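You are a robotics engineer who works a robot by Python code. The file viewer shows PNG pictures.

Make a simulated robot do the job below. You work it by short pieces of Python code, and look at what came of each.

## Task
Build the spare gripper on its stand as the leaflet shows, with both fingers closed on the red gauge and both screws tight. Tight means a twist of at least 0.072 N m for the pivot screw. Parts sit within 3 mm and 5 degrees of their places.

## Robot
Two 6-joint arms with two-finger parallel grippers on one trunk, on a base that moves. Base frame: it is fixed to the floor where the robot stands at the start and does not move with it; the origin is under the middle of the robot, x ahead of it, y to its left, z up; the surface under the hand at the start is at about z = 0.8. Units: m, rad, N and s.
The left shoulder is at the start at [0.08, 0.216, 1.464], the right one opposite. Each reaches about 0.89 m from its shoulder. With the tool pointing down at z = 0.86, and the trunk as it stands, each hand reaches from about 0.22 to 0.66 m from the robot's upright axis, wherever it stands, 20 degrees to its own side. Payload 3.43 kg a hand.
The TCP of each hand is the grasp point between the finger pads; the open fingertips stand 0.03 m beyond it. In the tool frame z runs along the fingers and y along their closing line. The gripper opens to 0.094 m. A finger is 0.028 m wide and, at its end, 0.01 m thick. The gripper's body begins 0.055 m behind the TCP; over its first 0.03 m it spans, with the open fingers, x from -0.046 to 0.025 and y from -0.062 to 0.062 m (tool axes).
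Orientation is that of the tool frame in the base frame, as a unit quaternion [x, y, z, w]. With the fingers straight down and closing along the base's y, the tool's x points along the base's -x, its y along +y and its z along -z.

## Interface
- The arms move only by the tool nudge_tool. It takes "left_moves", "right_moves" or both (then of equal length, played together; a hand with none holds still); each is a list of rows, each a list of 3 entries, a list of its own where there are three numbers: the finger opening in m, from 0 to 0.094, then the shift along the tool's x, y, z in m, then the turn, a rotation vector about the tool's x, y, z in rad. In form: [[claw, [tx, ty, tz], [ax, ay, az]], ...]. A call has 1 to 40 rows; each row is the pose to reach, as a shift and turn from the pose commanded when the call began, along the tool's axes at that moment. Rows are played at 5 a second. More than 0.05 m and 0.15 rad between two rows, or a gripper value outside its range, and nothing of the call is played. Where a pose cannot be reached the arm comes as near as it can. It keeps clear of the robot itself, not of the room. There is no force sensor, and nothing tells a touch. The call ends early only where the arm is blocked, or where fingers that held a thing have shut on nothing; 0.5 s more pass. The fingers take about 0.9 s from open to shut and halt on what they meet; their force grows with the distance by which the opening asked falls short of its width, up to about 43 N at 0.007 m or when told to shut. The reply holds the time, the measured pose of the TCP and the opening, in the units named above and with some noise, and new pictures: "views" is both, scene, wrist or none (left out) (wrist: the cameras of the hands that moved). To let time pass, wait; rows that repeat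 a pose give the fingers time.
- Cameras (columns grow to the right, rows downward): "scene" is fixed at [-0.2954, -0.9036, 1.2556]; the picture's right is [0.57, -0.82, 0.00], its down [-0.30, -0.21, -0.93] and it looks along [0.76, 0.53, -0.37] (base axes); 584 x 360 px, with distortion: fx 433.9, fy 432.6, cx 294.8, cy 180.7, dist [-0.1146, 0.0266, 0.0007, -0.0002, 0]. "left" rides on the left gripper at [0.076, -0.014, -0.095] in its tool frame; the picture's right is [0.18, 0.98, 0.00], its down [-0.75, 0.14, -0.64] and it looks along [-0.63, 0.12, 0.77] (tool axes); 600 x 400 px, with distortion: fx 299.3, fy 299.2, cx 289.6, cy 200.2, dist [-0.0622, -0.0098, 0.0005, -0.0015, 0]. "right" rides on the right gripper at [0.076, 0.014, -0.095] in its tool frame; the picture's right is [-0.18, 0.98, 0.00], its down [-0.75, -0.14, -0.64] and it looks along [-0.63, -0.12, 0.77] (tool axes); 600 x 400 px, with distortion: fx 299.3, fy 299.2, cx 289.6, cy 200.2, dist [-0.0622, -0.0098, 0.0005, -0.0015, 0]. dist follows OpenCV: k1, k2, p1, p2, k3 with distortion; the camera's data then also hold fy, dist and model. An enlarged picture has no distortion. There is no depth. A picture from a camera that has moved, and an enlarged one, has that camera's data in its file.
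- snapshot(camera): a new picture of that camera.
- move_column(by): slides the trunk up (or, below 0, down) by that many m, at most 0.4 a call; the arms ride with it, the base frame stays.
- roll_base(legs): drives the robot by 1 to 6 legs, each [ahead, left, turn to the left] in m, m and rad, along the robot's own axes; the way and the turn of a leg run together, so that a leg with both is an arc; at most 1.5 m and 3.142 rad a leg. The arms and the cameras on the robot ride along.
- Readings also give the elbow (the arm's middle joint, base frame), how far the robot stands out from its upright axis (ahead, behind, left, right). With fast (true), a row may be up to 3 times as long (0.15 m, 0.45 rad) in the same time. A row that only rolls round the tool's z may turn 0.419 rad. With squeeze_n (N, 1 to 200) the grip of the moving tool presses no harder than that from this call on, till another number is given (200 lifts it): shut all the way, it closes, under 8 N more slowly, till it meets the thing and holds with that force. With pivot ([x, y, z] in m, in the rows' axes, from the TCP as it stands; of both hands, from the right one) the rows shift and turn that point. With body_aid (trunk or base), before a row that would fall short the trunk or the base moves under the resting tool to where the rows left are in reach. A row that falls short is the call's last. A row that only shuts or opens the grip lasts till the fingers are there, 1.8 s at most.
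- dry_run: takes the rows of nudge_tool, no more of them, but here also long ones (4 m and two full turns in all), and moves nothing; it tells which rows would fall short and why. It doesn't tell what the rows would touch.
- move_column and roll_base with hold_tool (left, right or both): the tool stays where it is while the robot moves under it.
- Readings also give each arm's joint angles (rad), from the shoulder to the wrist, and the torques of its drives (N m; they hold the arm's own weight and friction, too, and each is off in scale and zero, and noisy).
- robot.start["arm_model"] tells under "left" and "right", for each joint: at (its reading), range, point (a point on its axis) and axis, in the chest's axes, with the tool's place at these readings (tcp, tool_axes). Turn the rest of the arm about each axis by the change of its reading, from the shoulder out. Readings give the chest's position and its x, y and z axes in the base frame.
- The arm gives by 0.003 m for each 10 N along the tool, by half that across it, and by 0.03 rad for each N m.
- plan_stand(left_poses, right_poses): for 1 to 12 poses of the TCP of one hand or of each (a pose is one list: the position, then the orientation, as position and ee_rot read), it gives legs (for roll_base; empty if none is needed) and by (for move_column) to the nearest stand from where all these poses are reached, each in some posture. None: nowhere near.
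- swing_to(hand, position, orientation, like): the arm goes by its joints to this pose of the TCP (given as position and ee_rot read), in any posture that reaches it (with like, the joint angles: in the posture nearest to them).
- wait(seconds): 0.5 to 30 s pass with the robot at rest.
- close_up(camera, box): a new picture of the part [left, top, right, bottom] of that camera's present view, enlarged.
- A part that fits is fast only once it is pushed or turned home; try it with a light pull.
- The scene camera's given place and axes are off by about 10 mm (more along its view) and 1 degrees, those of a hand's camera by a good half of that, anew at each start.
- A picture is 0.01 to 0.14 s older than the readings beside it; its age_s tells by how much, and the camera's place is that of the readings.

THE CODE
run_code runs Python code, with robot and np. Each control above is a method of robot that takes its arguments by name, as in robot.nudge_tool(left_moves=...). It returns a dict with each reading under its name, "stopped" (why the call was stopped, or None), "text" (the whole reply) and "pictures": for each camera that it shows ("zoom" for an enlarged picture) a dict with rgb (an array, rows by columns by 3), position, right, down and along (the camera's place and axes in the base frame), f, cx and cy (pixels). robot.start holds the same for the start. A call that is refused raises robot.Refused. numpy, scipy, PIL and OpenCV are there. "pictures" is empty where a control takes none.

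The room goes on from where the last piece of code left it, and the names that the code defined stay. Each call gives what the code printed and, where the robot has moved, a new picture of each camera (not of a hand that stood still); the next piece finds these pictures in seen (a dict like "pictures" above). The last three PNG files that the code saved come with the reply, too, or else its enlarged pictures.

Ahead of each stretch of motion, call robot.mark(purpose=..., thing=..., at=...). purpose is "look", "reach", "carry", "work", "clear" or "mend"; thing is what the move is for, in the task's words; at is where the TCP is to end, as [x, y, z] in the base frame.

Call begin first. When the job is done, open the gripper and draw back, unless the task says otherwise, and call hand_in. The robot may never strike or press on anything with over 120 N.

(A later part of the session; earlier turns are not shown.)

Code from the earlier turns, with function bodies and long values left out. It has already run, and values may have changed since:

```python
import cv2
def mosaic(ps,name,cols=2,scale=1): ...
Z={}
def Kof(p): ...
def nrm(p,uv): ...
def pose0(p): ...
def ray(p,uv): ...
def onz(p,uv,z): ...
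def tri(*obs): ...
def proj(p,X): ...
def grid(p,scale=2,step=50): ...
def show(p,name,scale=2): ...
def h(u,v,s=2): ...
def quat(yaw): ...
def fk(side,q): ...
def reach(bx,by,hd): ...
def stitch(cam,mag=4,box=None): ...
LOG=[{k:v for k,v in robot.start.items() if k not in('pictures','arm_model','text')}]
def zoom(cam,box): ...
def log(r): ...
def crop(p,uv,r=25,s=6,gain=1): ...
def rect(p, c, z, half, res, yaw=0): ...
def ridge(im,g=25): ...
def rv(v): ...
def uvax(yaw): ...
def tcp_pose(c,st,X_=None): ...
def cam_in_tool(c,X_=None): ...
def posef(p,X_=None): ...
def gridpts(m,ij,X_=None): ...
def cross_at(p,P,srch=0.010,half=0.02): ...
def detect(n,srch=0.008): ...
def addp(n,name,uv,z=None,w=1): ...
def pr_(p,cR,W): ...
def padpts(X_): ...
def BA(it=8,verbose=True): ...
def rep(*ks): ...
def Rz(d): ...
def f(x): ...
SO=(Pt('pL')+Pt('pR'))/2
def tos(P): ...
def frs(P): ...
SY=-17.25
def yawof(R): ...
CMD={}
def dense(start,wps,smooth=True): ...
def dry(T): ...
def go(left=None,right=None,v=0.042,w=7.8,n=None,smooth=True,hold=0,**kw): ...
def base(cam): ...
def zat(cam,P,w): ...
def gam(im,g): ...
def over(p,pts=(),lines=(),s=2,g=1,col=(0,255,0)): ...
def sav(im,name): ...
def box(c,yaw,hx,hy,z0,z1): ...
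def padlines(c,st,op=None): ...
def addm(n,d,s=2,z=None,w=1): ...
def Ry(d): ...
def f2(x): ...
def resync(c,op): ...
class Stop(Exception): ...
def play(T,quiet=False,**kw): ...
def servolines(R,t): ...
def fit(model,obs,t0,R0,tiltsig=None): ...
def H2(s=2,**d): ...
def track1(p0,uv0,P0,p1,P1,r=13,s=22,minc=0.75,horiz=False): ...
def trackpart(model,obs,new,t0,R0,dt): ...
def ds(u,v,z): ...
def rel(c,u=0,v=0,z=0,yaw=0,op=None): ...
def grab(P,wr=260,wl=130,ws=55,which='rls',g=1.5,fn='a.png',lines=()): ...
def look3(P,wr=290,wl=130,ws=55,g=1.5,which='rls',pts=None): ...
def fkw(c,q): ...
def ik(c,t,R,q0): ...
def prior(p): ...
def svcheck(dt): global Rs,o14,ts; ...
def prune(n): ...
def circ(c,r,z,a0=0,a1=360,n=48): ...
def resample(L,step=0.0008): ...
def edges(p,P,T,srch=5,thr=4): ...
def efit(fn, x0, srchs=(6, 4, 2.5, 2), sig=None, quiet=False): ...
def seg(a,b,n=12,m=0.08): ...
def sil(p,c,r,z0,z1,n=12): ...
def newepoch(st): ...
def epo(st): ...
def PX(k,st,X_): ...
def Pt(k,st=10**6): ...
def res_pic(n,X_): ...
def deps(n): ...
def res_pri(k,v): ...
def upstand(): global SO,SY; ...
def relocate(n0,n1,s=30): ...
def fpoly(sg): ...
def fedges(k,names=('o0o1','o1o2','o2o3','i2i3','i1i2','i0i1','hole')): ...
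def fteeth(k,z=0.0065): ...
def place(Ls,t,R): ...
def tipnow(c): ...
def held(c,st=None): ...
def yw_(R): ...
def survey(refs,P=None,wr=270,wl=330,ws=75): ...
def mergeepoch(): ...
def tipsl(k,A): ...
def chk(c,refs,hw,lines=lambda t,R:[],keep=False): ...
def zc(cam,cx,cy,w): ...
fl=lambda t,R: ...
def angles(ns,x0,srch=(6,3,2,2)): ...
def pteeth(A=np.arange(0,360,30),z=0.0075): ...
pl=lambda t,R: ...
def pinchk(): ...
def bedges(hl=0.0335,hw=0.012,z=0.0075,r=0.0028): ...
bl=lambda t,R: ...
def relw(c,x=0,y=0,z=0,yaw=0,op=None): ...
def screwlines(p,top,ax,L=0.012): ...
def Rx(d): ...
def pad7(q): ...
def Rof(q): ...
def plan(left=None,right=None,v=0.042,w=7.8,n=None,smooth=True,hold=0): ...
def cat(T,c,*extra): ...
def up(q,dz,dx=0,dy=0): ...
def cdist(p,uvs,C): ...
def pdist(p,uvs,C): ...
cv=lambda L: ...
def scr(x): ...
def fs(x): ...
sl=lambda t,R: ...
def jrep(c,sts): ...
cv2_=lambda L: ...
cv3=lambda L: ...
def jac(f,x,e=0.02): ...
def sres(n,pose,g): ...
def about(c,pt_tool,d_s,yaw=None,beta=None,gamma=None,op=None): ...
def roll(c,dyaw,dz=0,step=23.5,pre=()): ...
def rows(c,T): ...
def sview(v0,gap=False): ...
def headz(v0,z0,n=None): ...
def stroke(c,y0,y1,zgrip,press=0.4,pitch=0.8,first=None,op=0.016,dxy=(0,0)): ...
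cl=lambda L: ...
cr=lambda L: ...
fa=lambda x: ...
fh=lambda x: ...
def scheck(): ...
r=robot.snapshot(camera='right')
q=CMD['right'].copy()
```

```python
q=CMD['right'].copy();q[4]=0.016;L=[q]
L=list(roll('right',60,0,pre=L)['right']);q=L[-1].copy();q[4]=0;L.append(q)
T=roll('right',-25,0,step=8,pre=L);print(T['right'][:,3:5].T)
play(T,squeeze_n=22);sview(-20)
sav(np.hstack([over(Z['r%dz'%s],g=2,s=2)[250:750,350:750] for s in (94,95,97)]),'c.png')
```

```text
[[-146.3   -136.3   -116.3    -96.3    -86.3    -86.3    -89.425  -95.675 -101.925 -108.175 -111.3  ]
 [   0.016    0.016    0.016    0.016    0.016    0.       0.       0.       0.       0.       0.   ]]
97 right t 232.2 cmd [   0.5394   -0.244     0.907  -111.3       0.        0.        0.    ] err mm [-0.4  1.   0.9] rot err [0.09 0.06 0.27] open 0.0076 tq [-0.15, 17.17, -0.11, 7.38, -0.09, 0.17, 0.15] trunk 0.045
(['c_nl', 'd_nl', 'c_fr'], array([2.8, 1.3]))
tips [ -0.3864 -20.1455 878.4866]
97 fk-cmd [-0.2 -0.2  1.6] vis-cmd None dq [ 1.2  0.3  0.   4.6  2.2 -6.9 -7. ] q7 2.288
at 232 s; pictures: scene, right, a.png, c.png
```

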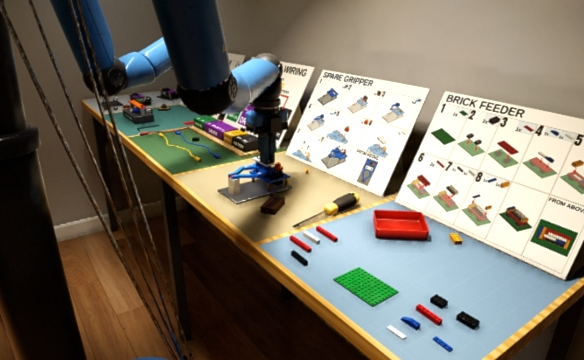

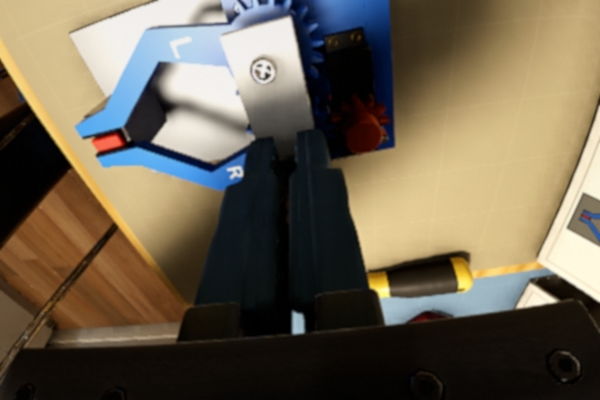

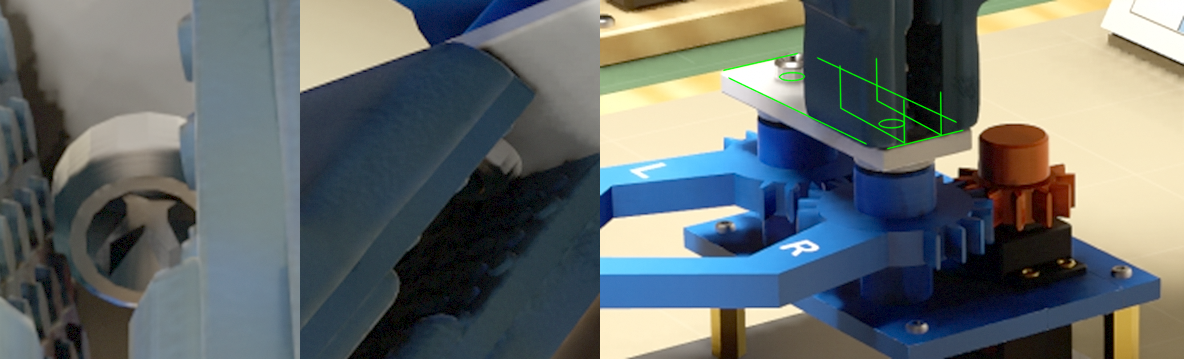

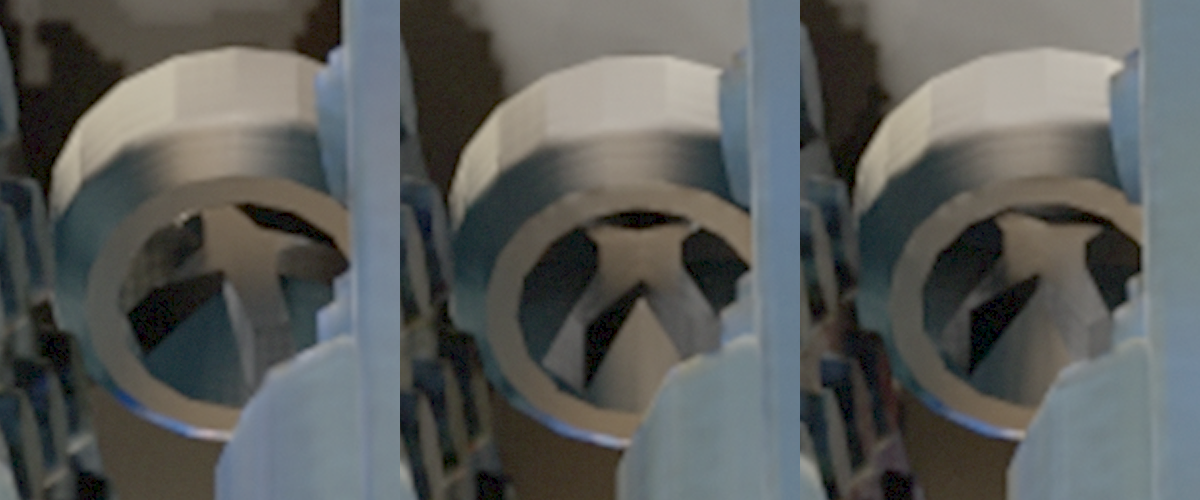

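```python
robot.mark(purpose='reach',thing='pivot screw',at=[0.5515,-0.2056,0.9075])
q=CMD['right'].copy();q[4]=0.016;L=[q]
R_=roll('right',193-q[3],0,pre=L,step=21)['right'][1:];n=len(R_);print(n)
ss=lambda x:(lambda y:y*y*(3-2*y))(np.clip(x,0,1))
i=np.arange(n)+1
tr=ss((i-2.5)/(n-6.0));R_[:,0]=q[0]+(0.5515-q[0])*tr;R_[:,1]=q[1]+(-0.2056-q[1])*tr
R_[:,2]=q[2]+(0.9150-q[2])*ss(i/4)+(0.9075-0.9150)*ss((i-(n-4.5))/4.5)
T={'right':np.vstack([q,R_])};print(np.c_[[tos(a[:3])*1000 for a in T['right']],T['right'][:,3]].round(1));print(dry(T))
try:
    play(T);sview(20)
except robot.Refused as e: print('refused',e)
```

```text
16
[[  -0.2  -20.4  907.  -111.3]
 [  -0.2  -20.4  908.3 -101.2]
 [  -0.2  -20.4  911.   -80.9]
 [  -0.2  -20.1  913.8  -60.6]
 [  -0.2  -17.9  915.   -40.3]
 [  -0.2  -14.1  915.   -20. ]
 [  -0.2   -9.   915.     0.3]
 [  -0.2   -3.2  915.    20.6]
 [  -0.2    2.8  915.    40.8]
 [  -0.2    8.6  915.    61.1]
 [  -0.2   13.6  915.    81.4]
 [  -0.2   17.4  915.   101.7]
 [  -0.2   19.6  914.7  122. ]
 [  -0.2   19.9  913.1  142.3]
 [  -0.2   19.9  910.6  162.6]
 [  -0.2   19.9  908.4  182.9]
 [  -0.2   19.9  907.5  193. ]]
every row is in reach
refused row 3 steps farther than a row can; nothing moved
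at 232 s; pictures: scene
```

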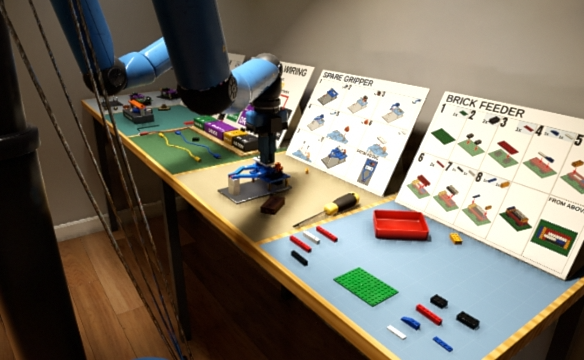

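```python
robot.mark(purpose='reach',thing='pivot screw',at=[0.5515,-0.2056,0.9075])
q=CMD['right'].copy();q[4]=0.016;L=[q]
E=np.array([0.5515,-0.2056])
for a,z,dy in((0,0.9095,5),(0.02,0.913,13),(0.14,0.9148,21.3),(0.38,0.915,29.6),(0.66,0.915,37.9),(0.87,0.9148,46.2),(0.965,0.9144,54.5)):
    p=q.copy();p[:2]+=(E-q[:2])*a;p[2]=z;p[3]+=dy;L.append(p)
k0=len(L);T=roll('right',193-L[-1][3],(0.9075-L[-1][2])*1000,pre=L);T['right'][k0:,:2]=E
print(np.c_[[tos(a[:3])*1000 for a in T['right']],T['right'][:,3]].round(1));print(dry(T))
try:
    play(T);sview(20)
except robot.Refused as e: print('refused',e)
```

```text
[[  -0.2  -20.4  907.  -111.3]
 [  -0.2  -20.4  909.5 -106.3]
 [  -0.2  -19.5  913.   -98.3]
 [  -0.2  -14.7  914.8  -90. ]
 [  -0.2   -5.1  915.   -81.7]
 [  -0.2    6.2  915.   -73.4]
 [  -0.2   14.7  914.8  -65.1]
 [  -0.2   18.5  914.4  -56.8]
 [  -0.2   19.9  914.1  -45.4]
 [  -0.2   19.9  913.5  -22.7]
 [  -0.2   19.9  912.8   -0. ]
 [  -0.2   19.9  912.2   22.7]
 [  -0.2   19.9  911.6   45.4]
 [  -0.2   19.9  910.9   68.1]
 [  -0.2   19.9  910.3   90.8]
 [  -0.2   19.9  909.7  113.5]
 [  -0.2   19.9  909.1  136.2]
 [  -0.2   19.9  908.4  158.9]
 [  -0.2   19.9  907.8  181.6]
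 [  -0.2   19.9  907.5  193. ]]
every row is in reach
98 right t 236.8 cmd [  0.5515  -0.2056   0.9075 193.       0.016    0.       0.    ] err mm [ 1.4 -0.6  1.8] rot err [-0.03  0.23  0.21] open 0.0157 tq [-0.38, 19.18, -0.19, 8.75, 0.02, 0.06, -0.07] trunk 0.045
(['c_nl', 'd_nl', 'c_fr'], array([3. , 1.3]))
tips [  0.4973  19.6625 879.6476]
98 fk-cmd [ 0.6 -0.5  2.1] vis-cmd None dq [ 2.3  2.  -0.   3.5  2.2 -7.5 -4.1] q7 -2.953
at 237 s; pictures: scene, right, a.png
```

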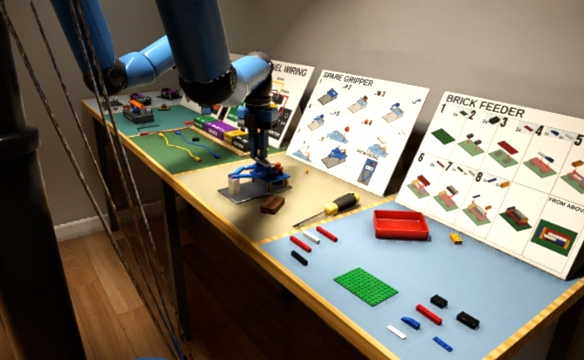

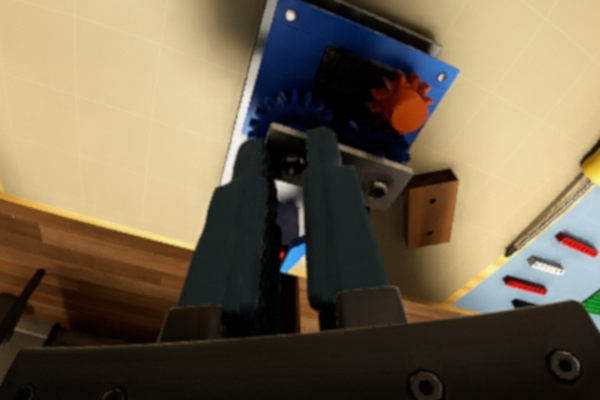

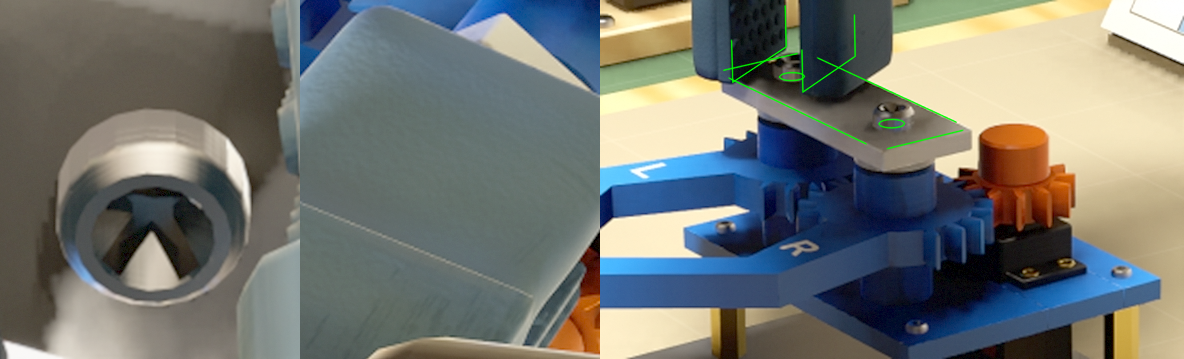

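```python
robot.mark(purpose='work',thing='pivot screw',at=[0.5513,-0.2056,0.9069])
q=CMD['right'].copy();q[4]=0
T=roll('right',-250,-0.6,pre=[q]);T['right'][1:,0]-=0.0002*np.linspace(0,1,len(T['right'])-1)
L=list(T['right'])
for dy in (-10,-8.5,-6.8,-4): p=L[-1].copy();p[3]+=dy;L.append(p)
T={'right':np.array(L)};print(T['right'][:,3].round(1))
play(T,squeeze_n=22);sview(20);headz(20,882.1)
sav(np.hstack([over(Z['r%dz'%s],g=2,s=2)[250:750,350:790] for s in (98,99)]),'c.png')
```

```text
[193.  181.6 158.9 136.2 113.5  90.7  68.   45.3  22.5  -0.2 -22.9 -45.6 -57.  -67.  -75.5 -82.3 -86.3]
99 right t 241.2 cmd [  0.5513  -0.2056   0.9069 -86.3      0.       0.       0.    ] err mm [0.6 1.  2.2] rot err [-0.32 -0.17 -0.3 ] open 0.0076 tq [-1.51, 18.79, 0.23, 7.91, 0.53, 0.03, 0.07] trunk 0.045
(['d_nl', 'c_fr'], array([1.8, 0.9]))
tips [ -0.1277  19.9276 878.9818]
99 fk-cmd [ 0.1 -0.2  2.2] vis-cmd None dq [-1.6 -0.5  0.   7.7 -4.8 -7.1  6.1] q7 1.932
(['c_nl', 'd_nl', 'd_fl', 'c_fl'], array([-0.1,  1.2]))
head top z 881.90 du -0.0 score 50
at 241 s; pictures: scene, right, a.png, c.png
```

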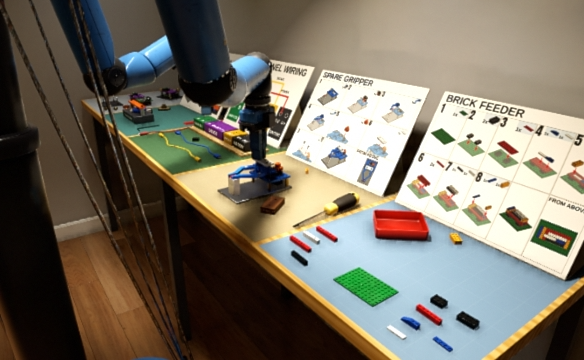

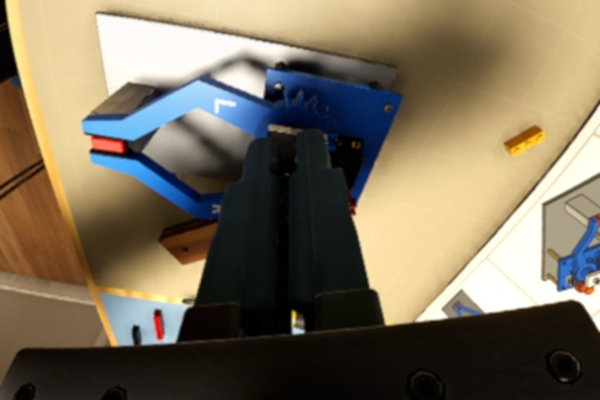

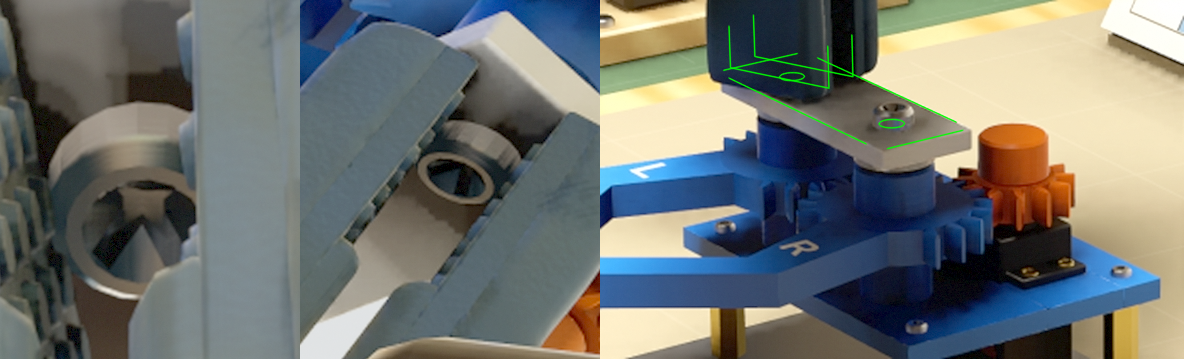

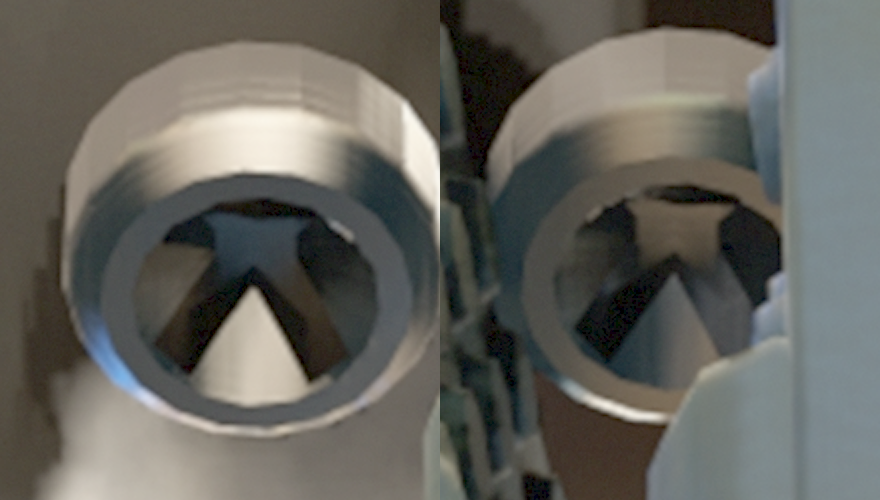

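```python
play(roll('right',-57,0,step=10));sview(20)
sav(np.hstack([over(Z['r%dz'%s],g=2,s=2)[250:750,350:790] for s in (98,99,100)]),'c.png')
```

```text
100 right t 242.8 cmd [   0.5513   -0.2056    0.9069 -143.3       0.        0.        0.    ] err mm [0.9 0.7 2.1] rot err [ 0.04 -0.47  0.13] open 0.0076 tq [-2.37, 16.39, 0.31, 8.03, 0.45, -0.38, 0.07] trunk 0.045
(['c_nl', 'd_nl', 'c_fr'], array([2.5, 1.1]))
tips [  0.4427  20.5966 879.3405]
100 fk-cmd [0.7 0.5 2.5] vis-cmd None dq [-1.5 -2.5  0.  11.6 -2.8 -2.1 -0.8] q7 2.92
at 243 s; pictures: scene, right, a.png, c.png
```

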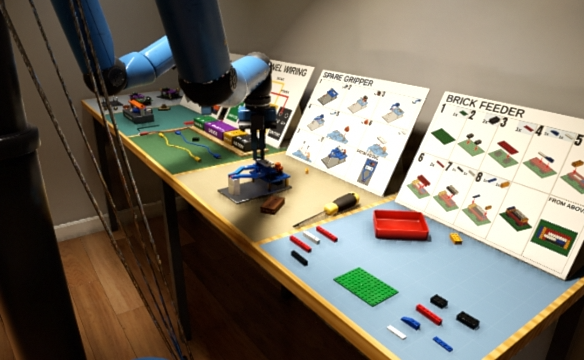

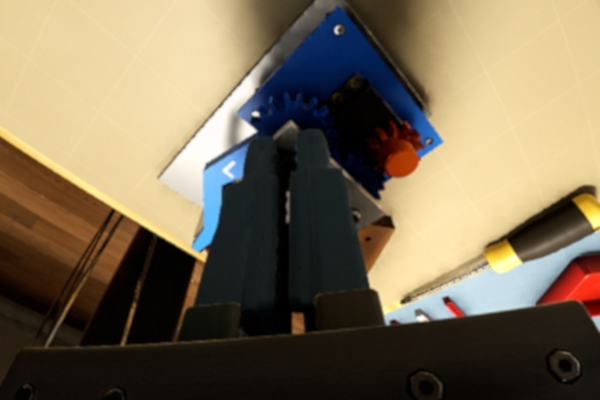

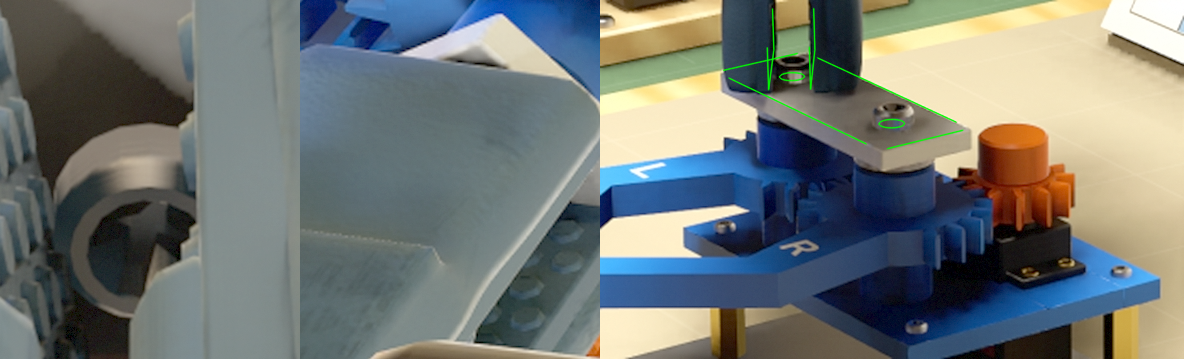

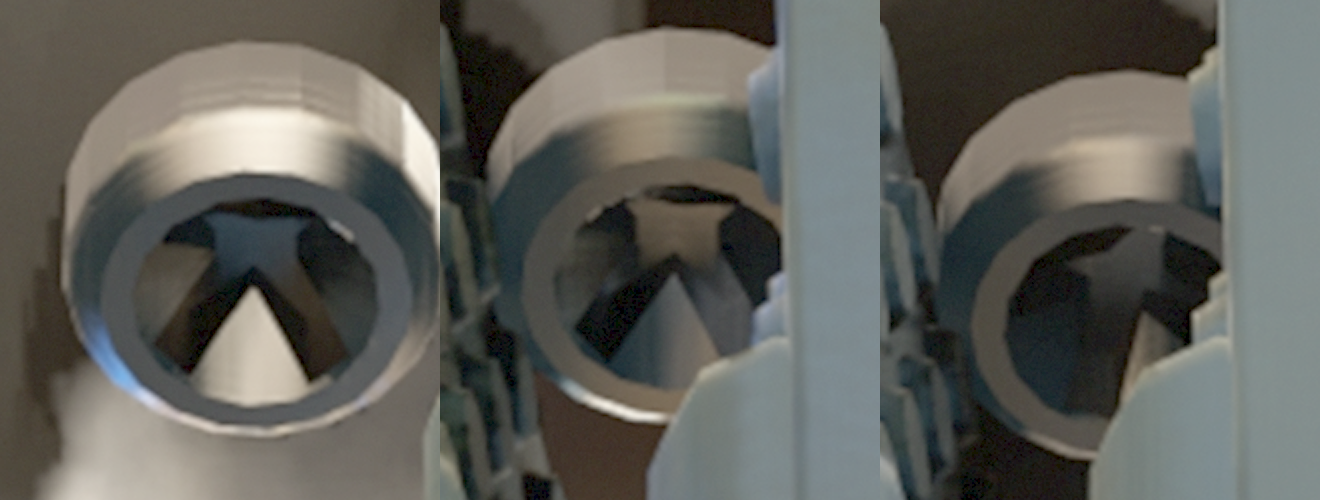

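```python
for s in range(66,101):
    d=LOG[s];c=d['cmd']['right']
    print(s,d['time'],np.round(c[:5],4),'dz %.1f'%((d['right_position'][2]-c[2])*1000),'op',d['right_opening'],d['right_joint torques'])
print([k for k in Z if k[0]=='r' and k[-1]=='z'])
```

```text
66 116.7 [  0.5501  -0.2105   0.9155 181.       0.    ] dz 1.0 op 0.0082 [-0.15, 18.56, 0.32, 8.81, 0.24, 0.13, -0.06]
67 118.0 [  0.5497  -0.2102   0.9087 181.       0.    ] dz 5.2 op 0.0083 [-1.22, 12.72, 0.2, 5.02, 0.34, -0.34, -0.05]
68 119.1 [  0.5499  -0.2103   0.9142 181.       0.    ] dz 2.3 op 0.0082 [0.29, 17.91, 0.1, 8.28, 0.26, 0.04, -0.05]
69 122.0 [ 0.5524 -0.2061  0.916  93.7199  0.    ] dz -0.1 op 0.0082 [-0.82, 18.47, 0.05, 8.24, 0.0, 0.09, -0.04]
70 122.9 [ 0.5504 -0.202   0.9133 93.7199  0.    ] dz 2.1 op 0.0082 [-0.27, 20.06, 0.77, 8.32, -0.17, 0.01, 0.09]
71 123.9 [ 0.5506 -0.2025  0.91   93.7199  0.    ] dz 1.9 op 0.0082 [-0.53, 20.21, -0.06, 7.82, -0.12, 0.03, 0.04]
72 124.8 [ 0.551  -0.2017  0.9086 93.7199  0.018 ] dz 1.9 op 0.0184 [0.19, 18.47, 0.18, 8.74, -0.18, -0.2, -0.03]
73 125.7 [ 0.5515 -0.2056  0.9091 93.7199  0.018 ] dz 0.7 op 0.0184 [-0.95, 18.84, 0.07, 8.38, 0.07, 0.09, -0.04]
74 126.7 [ 0.5512 -0.2055  0.9091 93.7199  0.    ] dz 1.2 op 0.0086 [-1.69, 18.48, -0.3, 8.73, 0.26, 0.07, -0.01]
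75 129.1 [  0.5512  -0.2055   0.9079 -86.2801   0.    ] dz 1.9 op 0.0086 [-0.05, 19.04, 0.41, 7.38, -0.04, 0.23, -0.03]
76 137.8 [  0.5512  -0.2055   0.9078 -86.3      0.    ] dz 2.8 op 0.0083 [-0.52, 18.11, -0.19, 7.48, 0.08, 0.22, 0.08]
77 146.5 [  0.5512  -0.2055   0.9074 -86.3      0.    ] dz 0.4 op 0.0079 [-1.19, 18.78, 0.54, 7.86, -0.06, 0.03, 0.02]
78 155.5 [  0.5512  -0.2055   0.9074 -86.3      0.    ] dz 0.7 op 0.0083 [-1.93, 17.45, 0.03, 7.1, 0.38, -0.26, -0.02]
79 164.1 [  0.5512  -0.2055   0.9074 -86.3      0.    ] dz 1.1 op 0.0083 [-1.01, 15.27, 0.53, 7.34, 0.31, -0.37, -0.03]
80 164.8 [  0.5512  -0.2055   0.9079 -86.3      0.022 ] dz 0.4 op 0.0221 [0.22, 18.89, 0.28, 7.93, 0.1, 0.1, -0.02]
81 170.2 [ 0.445  -0.3243  0.864  91.      0.022 ] dz 0.4 op 0.0221 [-0.45, 8.82, -0.04, 8.94, 0.03, -0.02, 0.05]
82 171.8 [ 0.4446 -0.3246  0.8455 91.      0.    ] dz 1.6 op 0.0082 [-0.19, 9.59, -0.03, 7.82, 0.03, 0.06, -0.01]
83 173.0 [ 0.4446 -0.3246  0.85   91.      0.    ] dz 0.5 op 0.0082 [-0.68, 10.37, 0.28, 8.38, 0.04, 0.11, -0.05]
84 175.8 [ 0.5393 -0.2431  0.9182 91.      0.    ] dz -0.4 op 0.0083 [0.08, 17.9, 0.4, 8.27, 0.08, 0.01, -0.04]
85 176.3 [ 0.5401 -0.2439  0.9157 91.      0.    ] dz 1.9 op 0.0083 [-0.58, 17.82, 0.53, 7.78, 0.09, 0.06, -0.09]
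86 177.3 [ 0.5403 -0.2449  0.9119 91.      0.    ] dz 1.8 op 0.0083 [0.16, 16.8, 0.12, 9.03, 0.04, 0.06, 0.01]
87 178.4 [ 0.5399 -0.2448  0.9075 91.      0.    ] dz 2.4 op 0.0083 [0.14, 15.62, -0.47, 7.31, 0.07, 0.49, -0.04]
88 187.4 [ 0.5394 -0.244   0.9082 92.      0.    ] dz 2.4 op 0.0081 [-0.24, 15.91, 0.12, 6.7, 0.0, 0.08, -0.03]
89 196.1 [ 0.5394 -0.244   0.908  92.      0.    ] dz 2.1 op 0.0079 [0.04, 16.51, -0.34, 8.77, -0.24, -0.3, -0.01]
90 204.8 [ 0.5394 -0.244   0.9077 92.      0.    ] dz 1.5 op 0.0082 [-2.3, 18.16, -0.37, 7.7, 0.68, 0.5, 0.14]
91 213.9 [ 0.5394 -0.244   0.9074 92.      0.    ] dz 0.4 op 0.0082 [-0.7, 18.84, 0.17, 8.98, 0.18, 0.8, 0.06]
92 222.7 [ 0.5394 -0.244   0.9073 92.      0.    ] dz 1.8 op 0.0082 [-2.08, 15.45, 0.06, 7.89, 0.52, 0.2, 0.09]
93 224.3 [  0.5394  -0.244    0.9071 -18.       0.    ] dz 2.1 op 0.0082 [0.0, 17.97, 0.4, 8.11, -0.02, 0.72, 0.07]
94 225.6 [  0.5394  -0.244    0.907  -86.3      0.    ] dz 0.9 op 0.0081 [-0.78, 16.9, 0.35, 8.29, 0.17, 0.2, -0.03]
95 226.6 [   0.5394   -0.244     0.907  -116.3       0.    ] dz 0.9 op 0.0081 [-1.9, 14.43, -0.56, 6.7, 0.27, -0.08, 0.09]
96 228.2 [   0.5394   -0.244     0.907  -146.3       0.    ] dz 0.9 op 0.0081 [-0.15, 16.45, -0.12, 8.59, 0.2, 0.05, 0.0]
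97 232.2 [   0.5394   -0.244     0.907  -111.3       0.    ] dz 0.9 op 0.0076 [-0.15, 17.17, -0.11, 7.38, -0.09, 0.17, 0.15]
98 236.8 [  0.5515  -0.2056   0.9075 193.       0.016 ] dz 1.8 op 0.0157 [-0.38, 19.18, -0.19, 8.75, 0.02, 0.06, -0.07]
99 241.2 [  0.5513  -0.2056   0.9069 -86.3      0.    ] dz 2.2 op 0.0076 [-1.51, 18.79, 0.23, 7.91, 0.53, 0.03, 0.07]
100 242.8 [   0.5513   -0.2056    0.9069 -143.3       0.    ] dz 2.1 op 0.0076 [-2.37, 16.39, 0.31, 8.03, 0.45, -0.38, 0.07]
['r65z', 'r67z', 'r68z', 'r69z', 'r70z', 'r71z', 'r72z', 'r73z', 'r74z', 'r75z', 'r76z', 'r77z', 'r78z', 'r79z', 'r82z', 'r83z', 'r84z', 'r85z', 'r86z', 'r87z', 'r88z', 'r89z', 'r90z', 'r91z', 'r92z', 'r93z', 'r94z', 'r95z', 'r96z', 'r97z', 'r98z', 'r99z', 'r100z']
at 243 s; pictures: none, as the robot has not moved
```

```python
ims=[]
for s in (65,67,68,69,70):
    p=Z['r%dz'%s];print(s,p['f'],p['cx'],p['cy'],p['rgb'].shape)
    ims.append(over(p,g=2,s=1)[:,150:450])
hh=min(i.shape[0] for i in ims);sav(np.hstack([i[:hh] for i in ims]),'a.png')
```

```text
65 2632.2 278.2 596.7 (396, 600, 3)
67 2632.2 278.2 508.6 (396, 600, 3)
68 2632.2 278.2 508.6 (396, 600, 3)
69 2632.2 278.2 596.7 (396, 600, 3)
70 2632.2 278.2 552.7 (396, 600, 3)
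at 243 s; pictures: a.png
```

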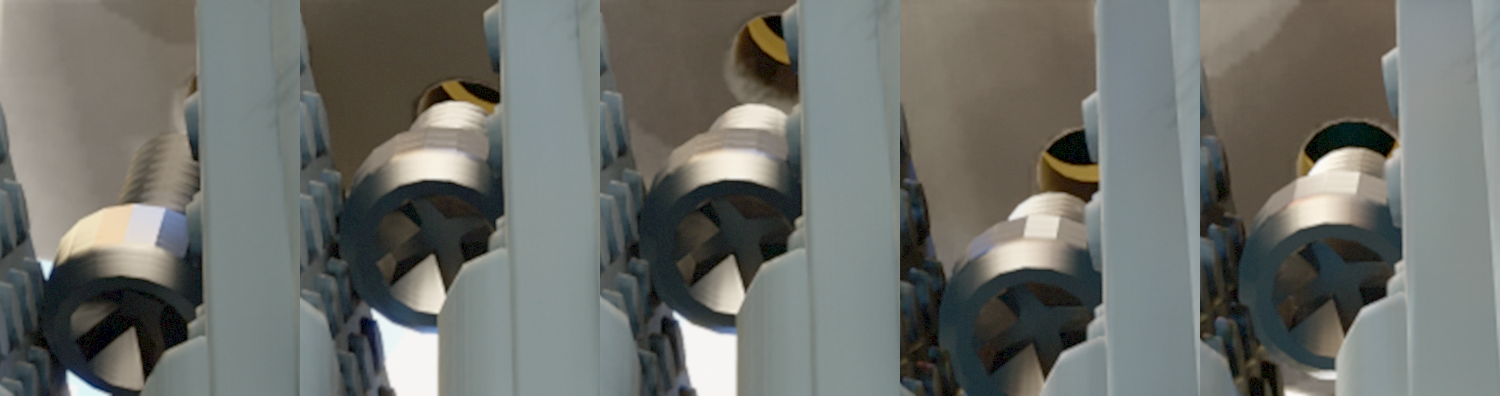

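```python
print(SO,SY)
tgt=np.r_[frs([-0.096,0,0.899]),SY,0.040,0,0]
robot.mark(purpose='clear',thing='pivot screw',at=[0.5513,-0.2056,0.92])
q=CMD['right'].copy();q[4]=0.016
L=[q];p=q.copy();p[2]+=0.0018;p[3]+=10;L.append(p)
for dy in (18,20,16):
    p=p.copy();p[2]+=0.0018;p[3]+=dy;L.append(p)
sv=CMD['right'].copy();CMD['right']=p.copy()
w1=p.copy();w1[2]=0.922;w1[3]+=10;w1[4]=0.02
w2=np.r_[frs([-0.070,0.005,0.920]),SY-17,0.040,0,0]
T=plan(right=[w1,w2,tgt],v=0.03);CMD['right']=sv
T['right']=np.vstack([L,T['right']]);print(np.c_[[tos(a[:3])*1000 for a in T['right']],T['right'][:,3],T['right'][:,4]*1000].round(1));print(dry(T))
```

```text
[ 0.5457 -0.2246  0.8728] -17.58393612645072
[[  -0.4   19.8  906.9 -143.3   16. ]
 [  -0.4   19.8  908.7 -133.3   16. ]
 [  -0.4   19.8  910.5 -115.3   16. ]
 [  -0.4   19.8  912.3  -95.3   16. ]
 [  -0.4   19.8  914.1  -79.3   16. ]
 [  -0.4   19.8  915.4  -77.7   16.7]
 [  -1.2   19.7  918.5  -73.3   18.5]
 [  -9.1   18.   920.8  -66.2   22. ]
 [ -21.4   15.4  921.2  -59.1   25.9]
 [ -35.1   12.4  921.   -52.    30. ]
 [ -49.1    9.5  920.1  -44.9   33.8]
 [ -62.7    6.6  918.1  -37.8   37.1]
 [ -75.4    4.   913.8  -30.7   39.3]
 [ -86.8    1.8  906.4  -23.6   40. ]
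 [ -93.5    0.5  901.   -19.2   40. ]
 [ -96.    -0.   899.   -17.6   40. ]]
every row is in reach
at 243 s; pictures: scene
```

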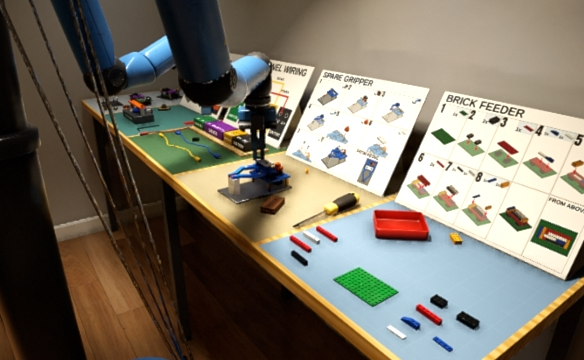

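```python
robot.mark(purpose='reach',thing='fingers of the spare gripper',at=[float(x) for x in frs([-0.096,0,0.882])])
play(T);st=len(LOG)-1
Z['r%dg'%st]=zat('right',frs([-0.089,0,0.859]),120);Z['l%dg'%st]=zat('left',frs([-0.089,0,0.859]),70);Z['s%dg'%st]=zat('scene',frs([-0.089,0,0.859]),50)
print(tos(tipnow('right'))*1000)
grid=[np.array([frs([u/1e3,v/1e3,0.859]) for u in (-110,-70)]) for v in (-10,0,10)]+[np.array([frs([u/1e3,v/1e3,0.859]) for v in (-15,15)]) for u in (-100,-90,-80)]
sav(over(Z['r%dg'%st],lines=grid,g=1.5,s=2),'a.png');mosaic([over(Z[n%st],lines=grid,g=1.5,s=1) for n in ('l%dg','s%dg')],'b.png')
```

```text
101 right t 246.8 cmd [  0.4542  -0.1956   0.899  -17.5839   0.04     0.       0.    ] err mm [-0.4 -0.1  1.8] rot err [-0.15 -0.21 -0.02] open 0.0398 tq [-0.85, 13.49, -0.29, 8.56, 0.06, 0.14, -0.08] trunk 0.045
[-96.1952  -0.1984 870.6086]
Traceback (most recent call last):
  File "code117", line 6, in <module>
    sav(over(Z['r%dg'%st],lines=grid,g=1.5,s=2),'a.png');mosaic([over(Z[n%st],lines=grid,g=1.5,s=1) for n in ('l%dg','s%dg')],'b.png')
        ~~~~^^^^^^^^^^^^^^^^^^^^^^^^^^^^^^^^^^^
  File "code16", line 8, in over
    im=gam(grid(p,s),g).copy()
           ~~~~^^^^^
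TypeError: 'list' object is not callable
at 247 s; pictures: scene, right, 1609_zoom.png, 1611_zoom.png, 1613_zoom.png
```

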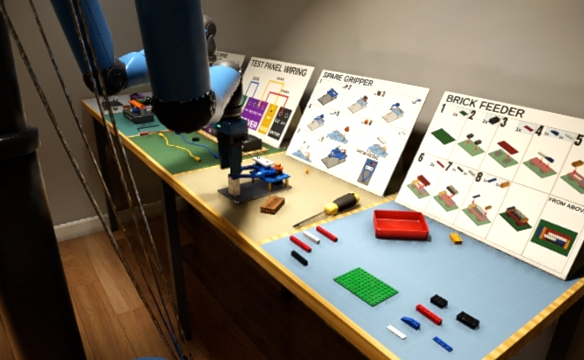

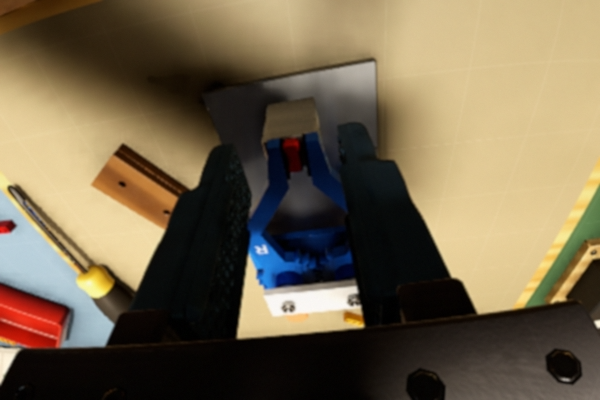

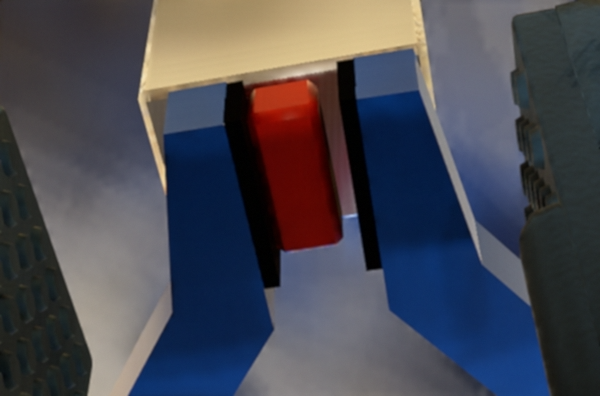

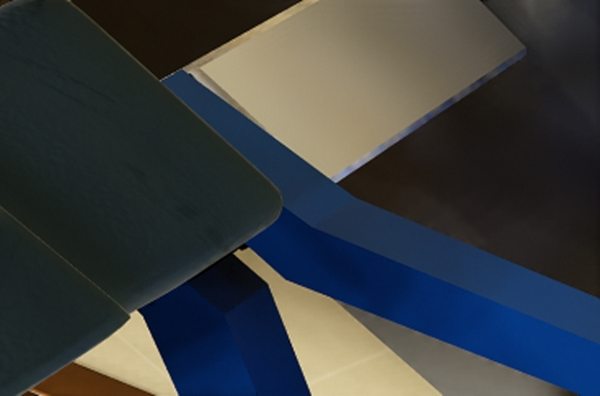

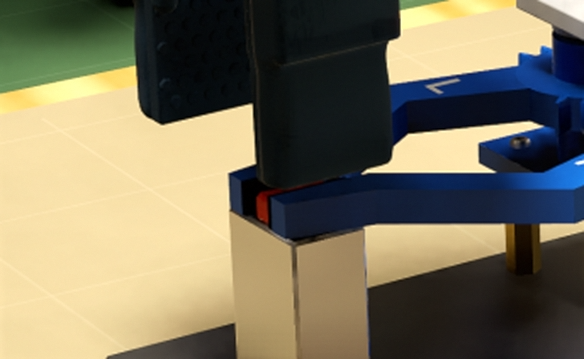

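```python
GL=grid
def grid(p,s=2,*a,**k): return cv2.resize(p['rgb'],None,fx=s,fy=s,interpolation=cv2.INTER_CUBIC)
p=Z['r101g']
sav(over(p,lines=GL,g=1.8,s=2),'a.png')
def onzs(p,px,z):
    d=np.array(p['along'])+np.array(p['right'])*(px[0]-p['cx'])/p['f']+np.array(p['down'])*(px[1]-p['cy'])/p['f'];o=np.array(p['position'])
    return tos(o+d*(z-o[2])/d[2])*1000
for n,px,z in (('R out tip',(164,135),.859),('R in tip',(225,125),.859),('R out knee',(172,313),.859),('R in knee',(272,328),.859),('L in tip',(357,98),.859),('L out tip',(418,90),.859),('L out knee',(481,262),.859),('L in knee',(390,309),.859),('Rpad far',(279,286),.859),('Lpad far',(367,270),.859),('ped R',(141,96),.85),('ped L',(425,47),.85),('R out tip bot',(168,92),.851),('L out tip bot',(413,49),.851)):
    print(n,onzs(p,px,z).round(1))
```

```text
R out tip [-97.  -11.8 859. ]
R in tip [-97.   -5.3 859. ]
R out knee [-73.8 -16.4 859. ]
R in knee [-69.5  -5.4 859. ]
L in tip [-97.6   8.8 859. ]
L out tip [-97.3  15.2 859. ]
L out knee [-74.4  19.5 859. ]
L in knee [-69.7   8.5 859. ]
Rpad far [-75.3  -3.5 859. ]
Lpad far [-75.7   6.7 859. ]
ped R [-97.2 -14.9 850. ]
ped L [-97.3  16.6 850. ]
R out tip bot [-97.6 -11.7 851. ]
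L out tip bot [-97.8  15.3 851. ]
at 247 s; pictures: a.png
```

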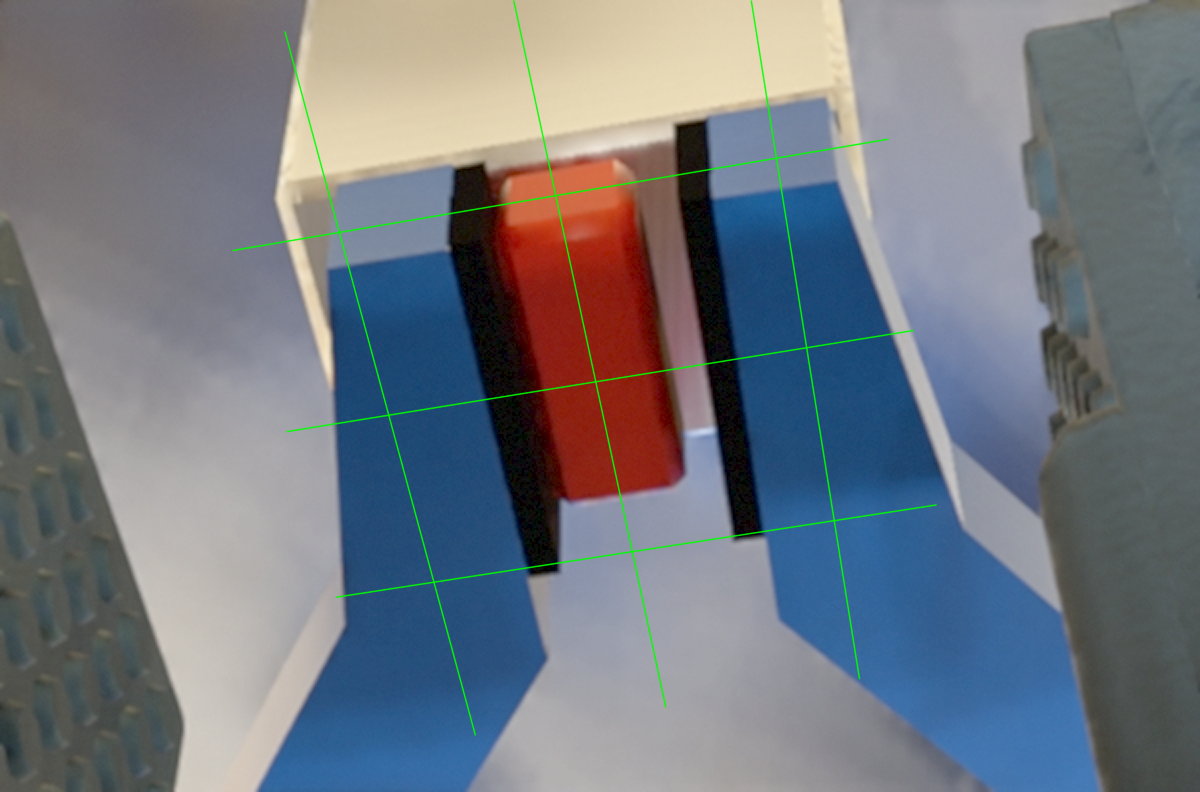

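```python
print({k:v for k,v in p.items() if k!='rgb'})
for n,px,z in (('R out tip',(164,135),.859),('R in tip',(225,125),.859),('R out knee',(172,313),.859),('R in knee',(272,328),.859),('L in tip',(357,98),.859),('L out tip',(418,90),.859),('L out knee',(481,262),.859),('L in knee',(390,309),.859),('Rpad far',(279,286),.859),('Lpad far',(367,270),.859),('ped R',(141,96),.85),('ped L',(425,47),.85),('R out tip bot',(168,92),.851),('L out tip bot',(413,49),.851),('g L far',(343,236),.858),('g L near',(319,100),.858),('g R near',(250,113),.858)):
    print(n,(tos(onz(p,px,z))*1000).round(1))
sav(over(p,lines=padlines('right',101),g=2.6,s=2),'a.png');mosaic([over(Z[n%101],lines=GL+padlines('right',101),g=1.5,s=1) for n in ('l%dg','s%dg')],'b.png')
```

```text
{'position': array([ 0.3847, -0.1586,  0.9944]), 'right': array([0.472 , 0.8816, 0.0001]), 'down': array([ 0.6728, -0.3604,  0.6462]), 'along': array([ 0.5696, -0.3049, -0.7632]), 'f': 1467.6, 'cx': 274.6, 'cy': 385.7, 'age_s': 0.12, 'cam': 'right', 'st': 101}
R out tip [-98.1 -10.9 859. ]
R in tip [-98.1  -5.2 859. ]
R out knee [-78.1 -15.  859. ]
R in knee [-74.4  -5.5 859. ]
L in tip [-98.6   7.  859. ]
L out tip [-98.4  12.5 859. ]
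L out knee [-78.6  16.1 859. ]
L in knee [-74.5   6.6 859. ]
Rpad far [-79.4  -3.8 859. ]
Lpad far [-79.7   5.1 859. ]
ped R [-97.7 -13.9 850. ]
ped L [-97.8  13.7 850. ]
R out tip bot [-98.2 -11.  851. ]
L out tip bot [-98.3  12.6 851. ]
g L far [-83.4   3.3 858. ]
g L near [-98.5   3.6 858. ]
g R near [-98.4  -2.9 858. ]
at 247 s; pictures: a.png, b.png
```

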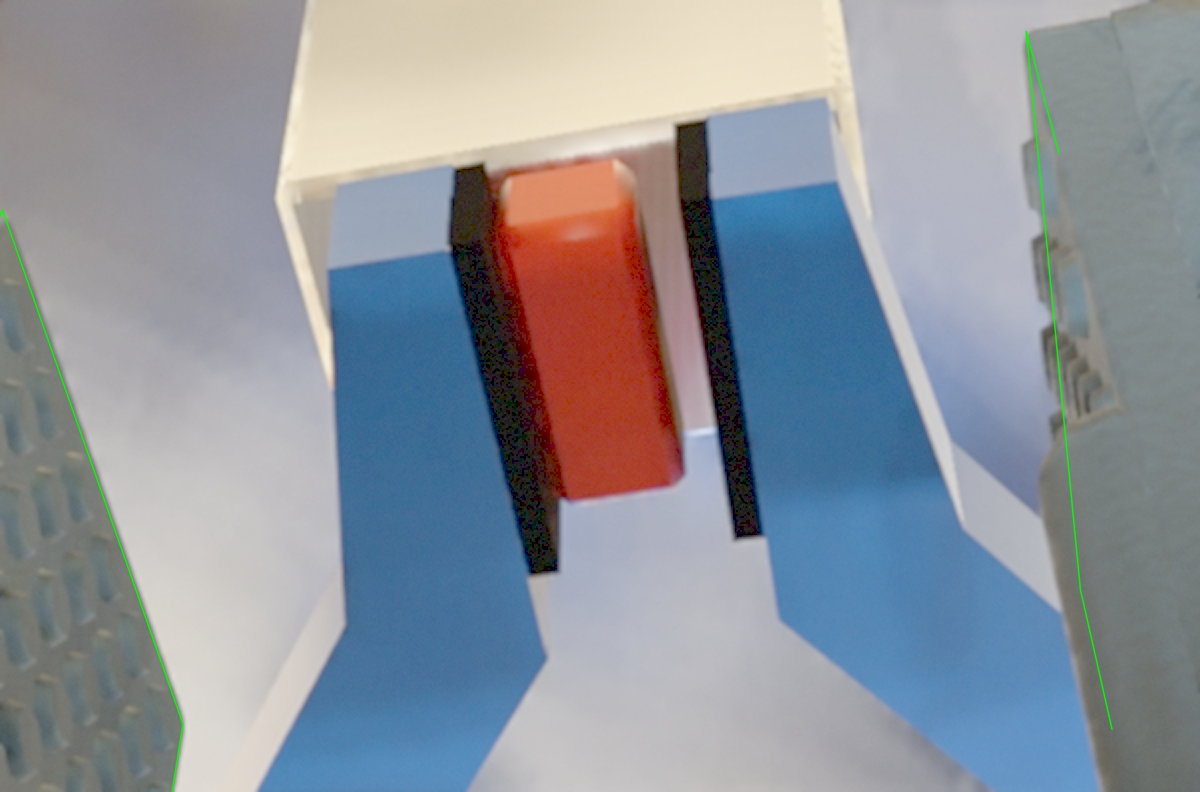

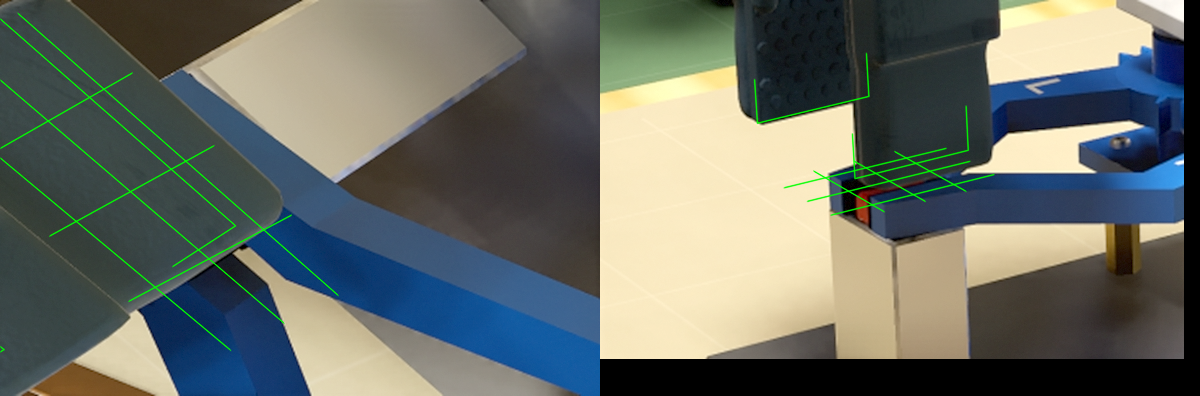

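```python
print(posef(p)); print(LOG[101]['right_position'])
```

```text
(array([ 0.3934, -0.1631,  0.9767]), array([[ 0.4775,  0.6744,  0.5632],
       [ 0.8786, -0.3628, -0.3105],
       [-0.0051,  0.6431, -0.7658]]))
[0.4538, -0.1957, 0.9008]
at 247 s; pictures: none, as the robot has not moved
```

```python
q=rel('right',0,0.4,-17.2)
robot.mark(purpose='work',thing='fingers of the spare gripper',at=[float(x) for x in q[:3]])
T=plan(right=[q],n=4);q2=q.copy();q2[4]=0;cat(T,'right',q2,q2)
play(T,squeeze_n=4);st=len(LOG)-1
Z['r%dg'%st]=zat('right',frs([-0.089,0,0.859]),120);Z['l%dg'%st]=zat('left',frs([-0.089,0,0.859]),70);Z['s%dg'%st]=zat('scene',frs([-0.089,0,0.859]),50)
print(tos(tipnow('right'))*1000)
sav(over(Z['r%dg'%st],g=2.2,s=2),'a.png');mosaic([over(Z[n%st],lines=GL,g=1.5,s=1) for n in ('l%dg','s%dg')],'b.png')
```

```text
102 right t 253.2 cmd [  0.4543  -0.1952   0.8818 -17.5839   0.       0.       0.    ] err mm [-0.5  0.4  0.4] rot err [-0.36 -0.06 -0.36] open 0.0265 tq [-1.45, 15.18, 0.49, 9.26, 0.41, 0.22, -0.05] trunk 0.045
[-96.7244   0.0225 852.886 ]
at 254 s; pictures: scene, right, a.png, b.png
```

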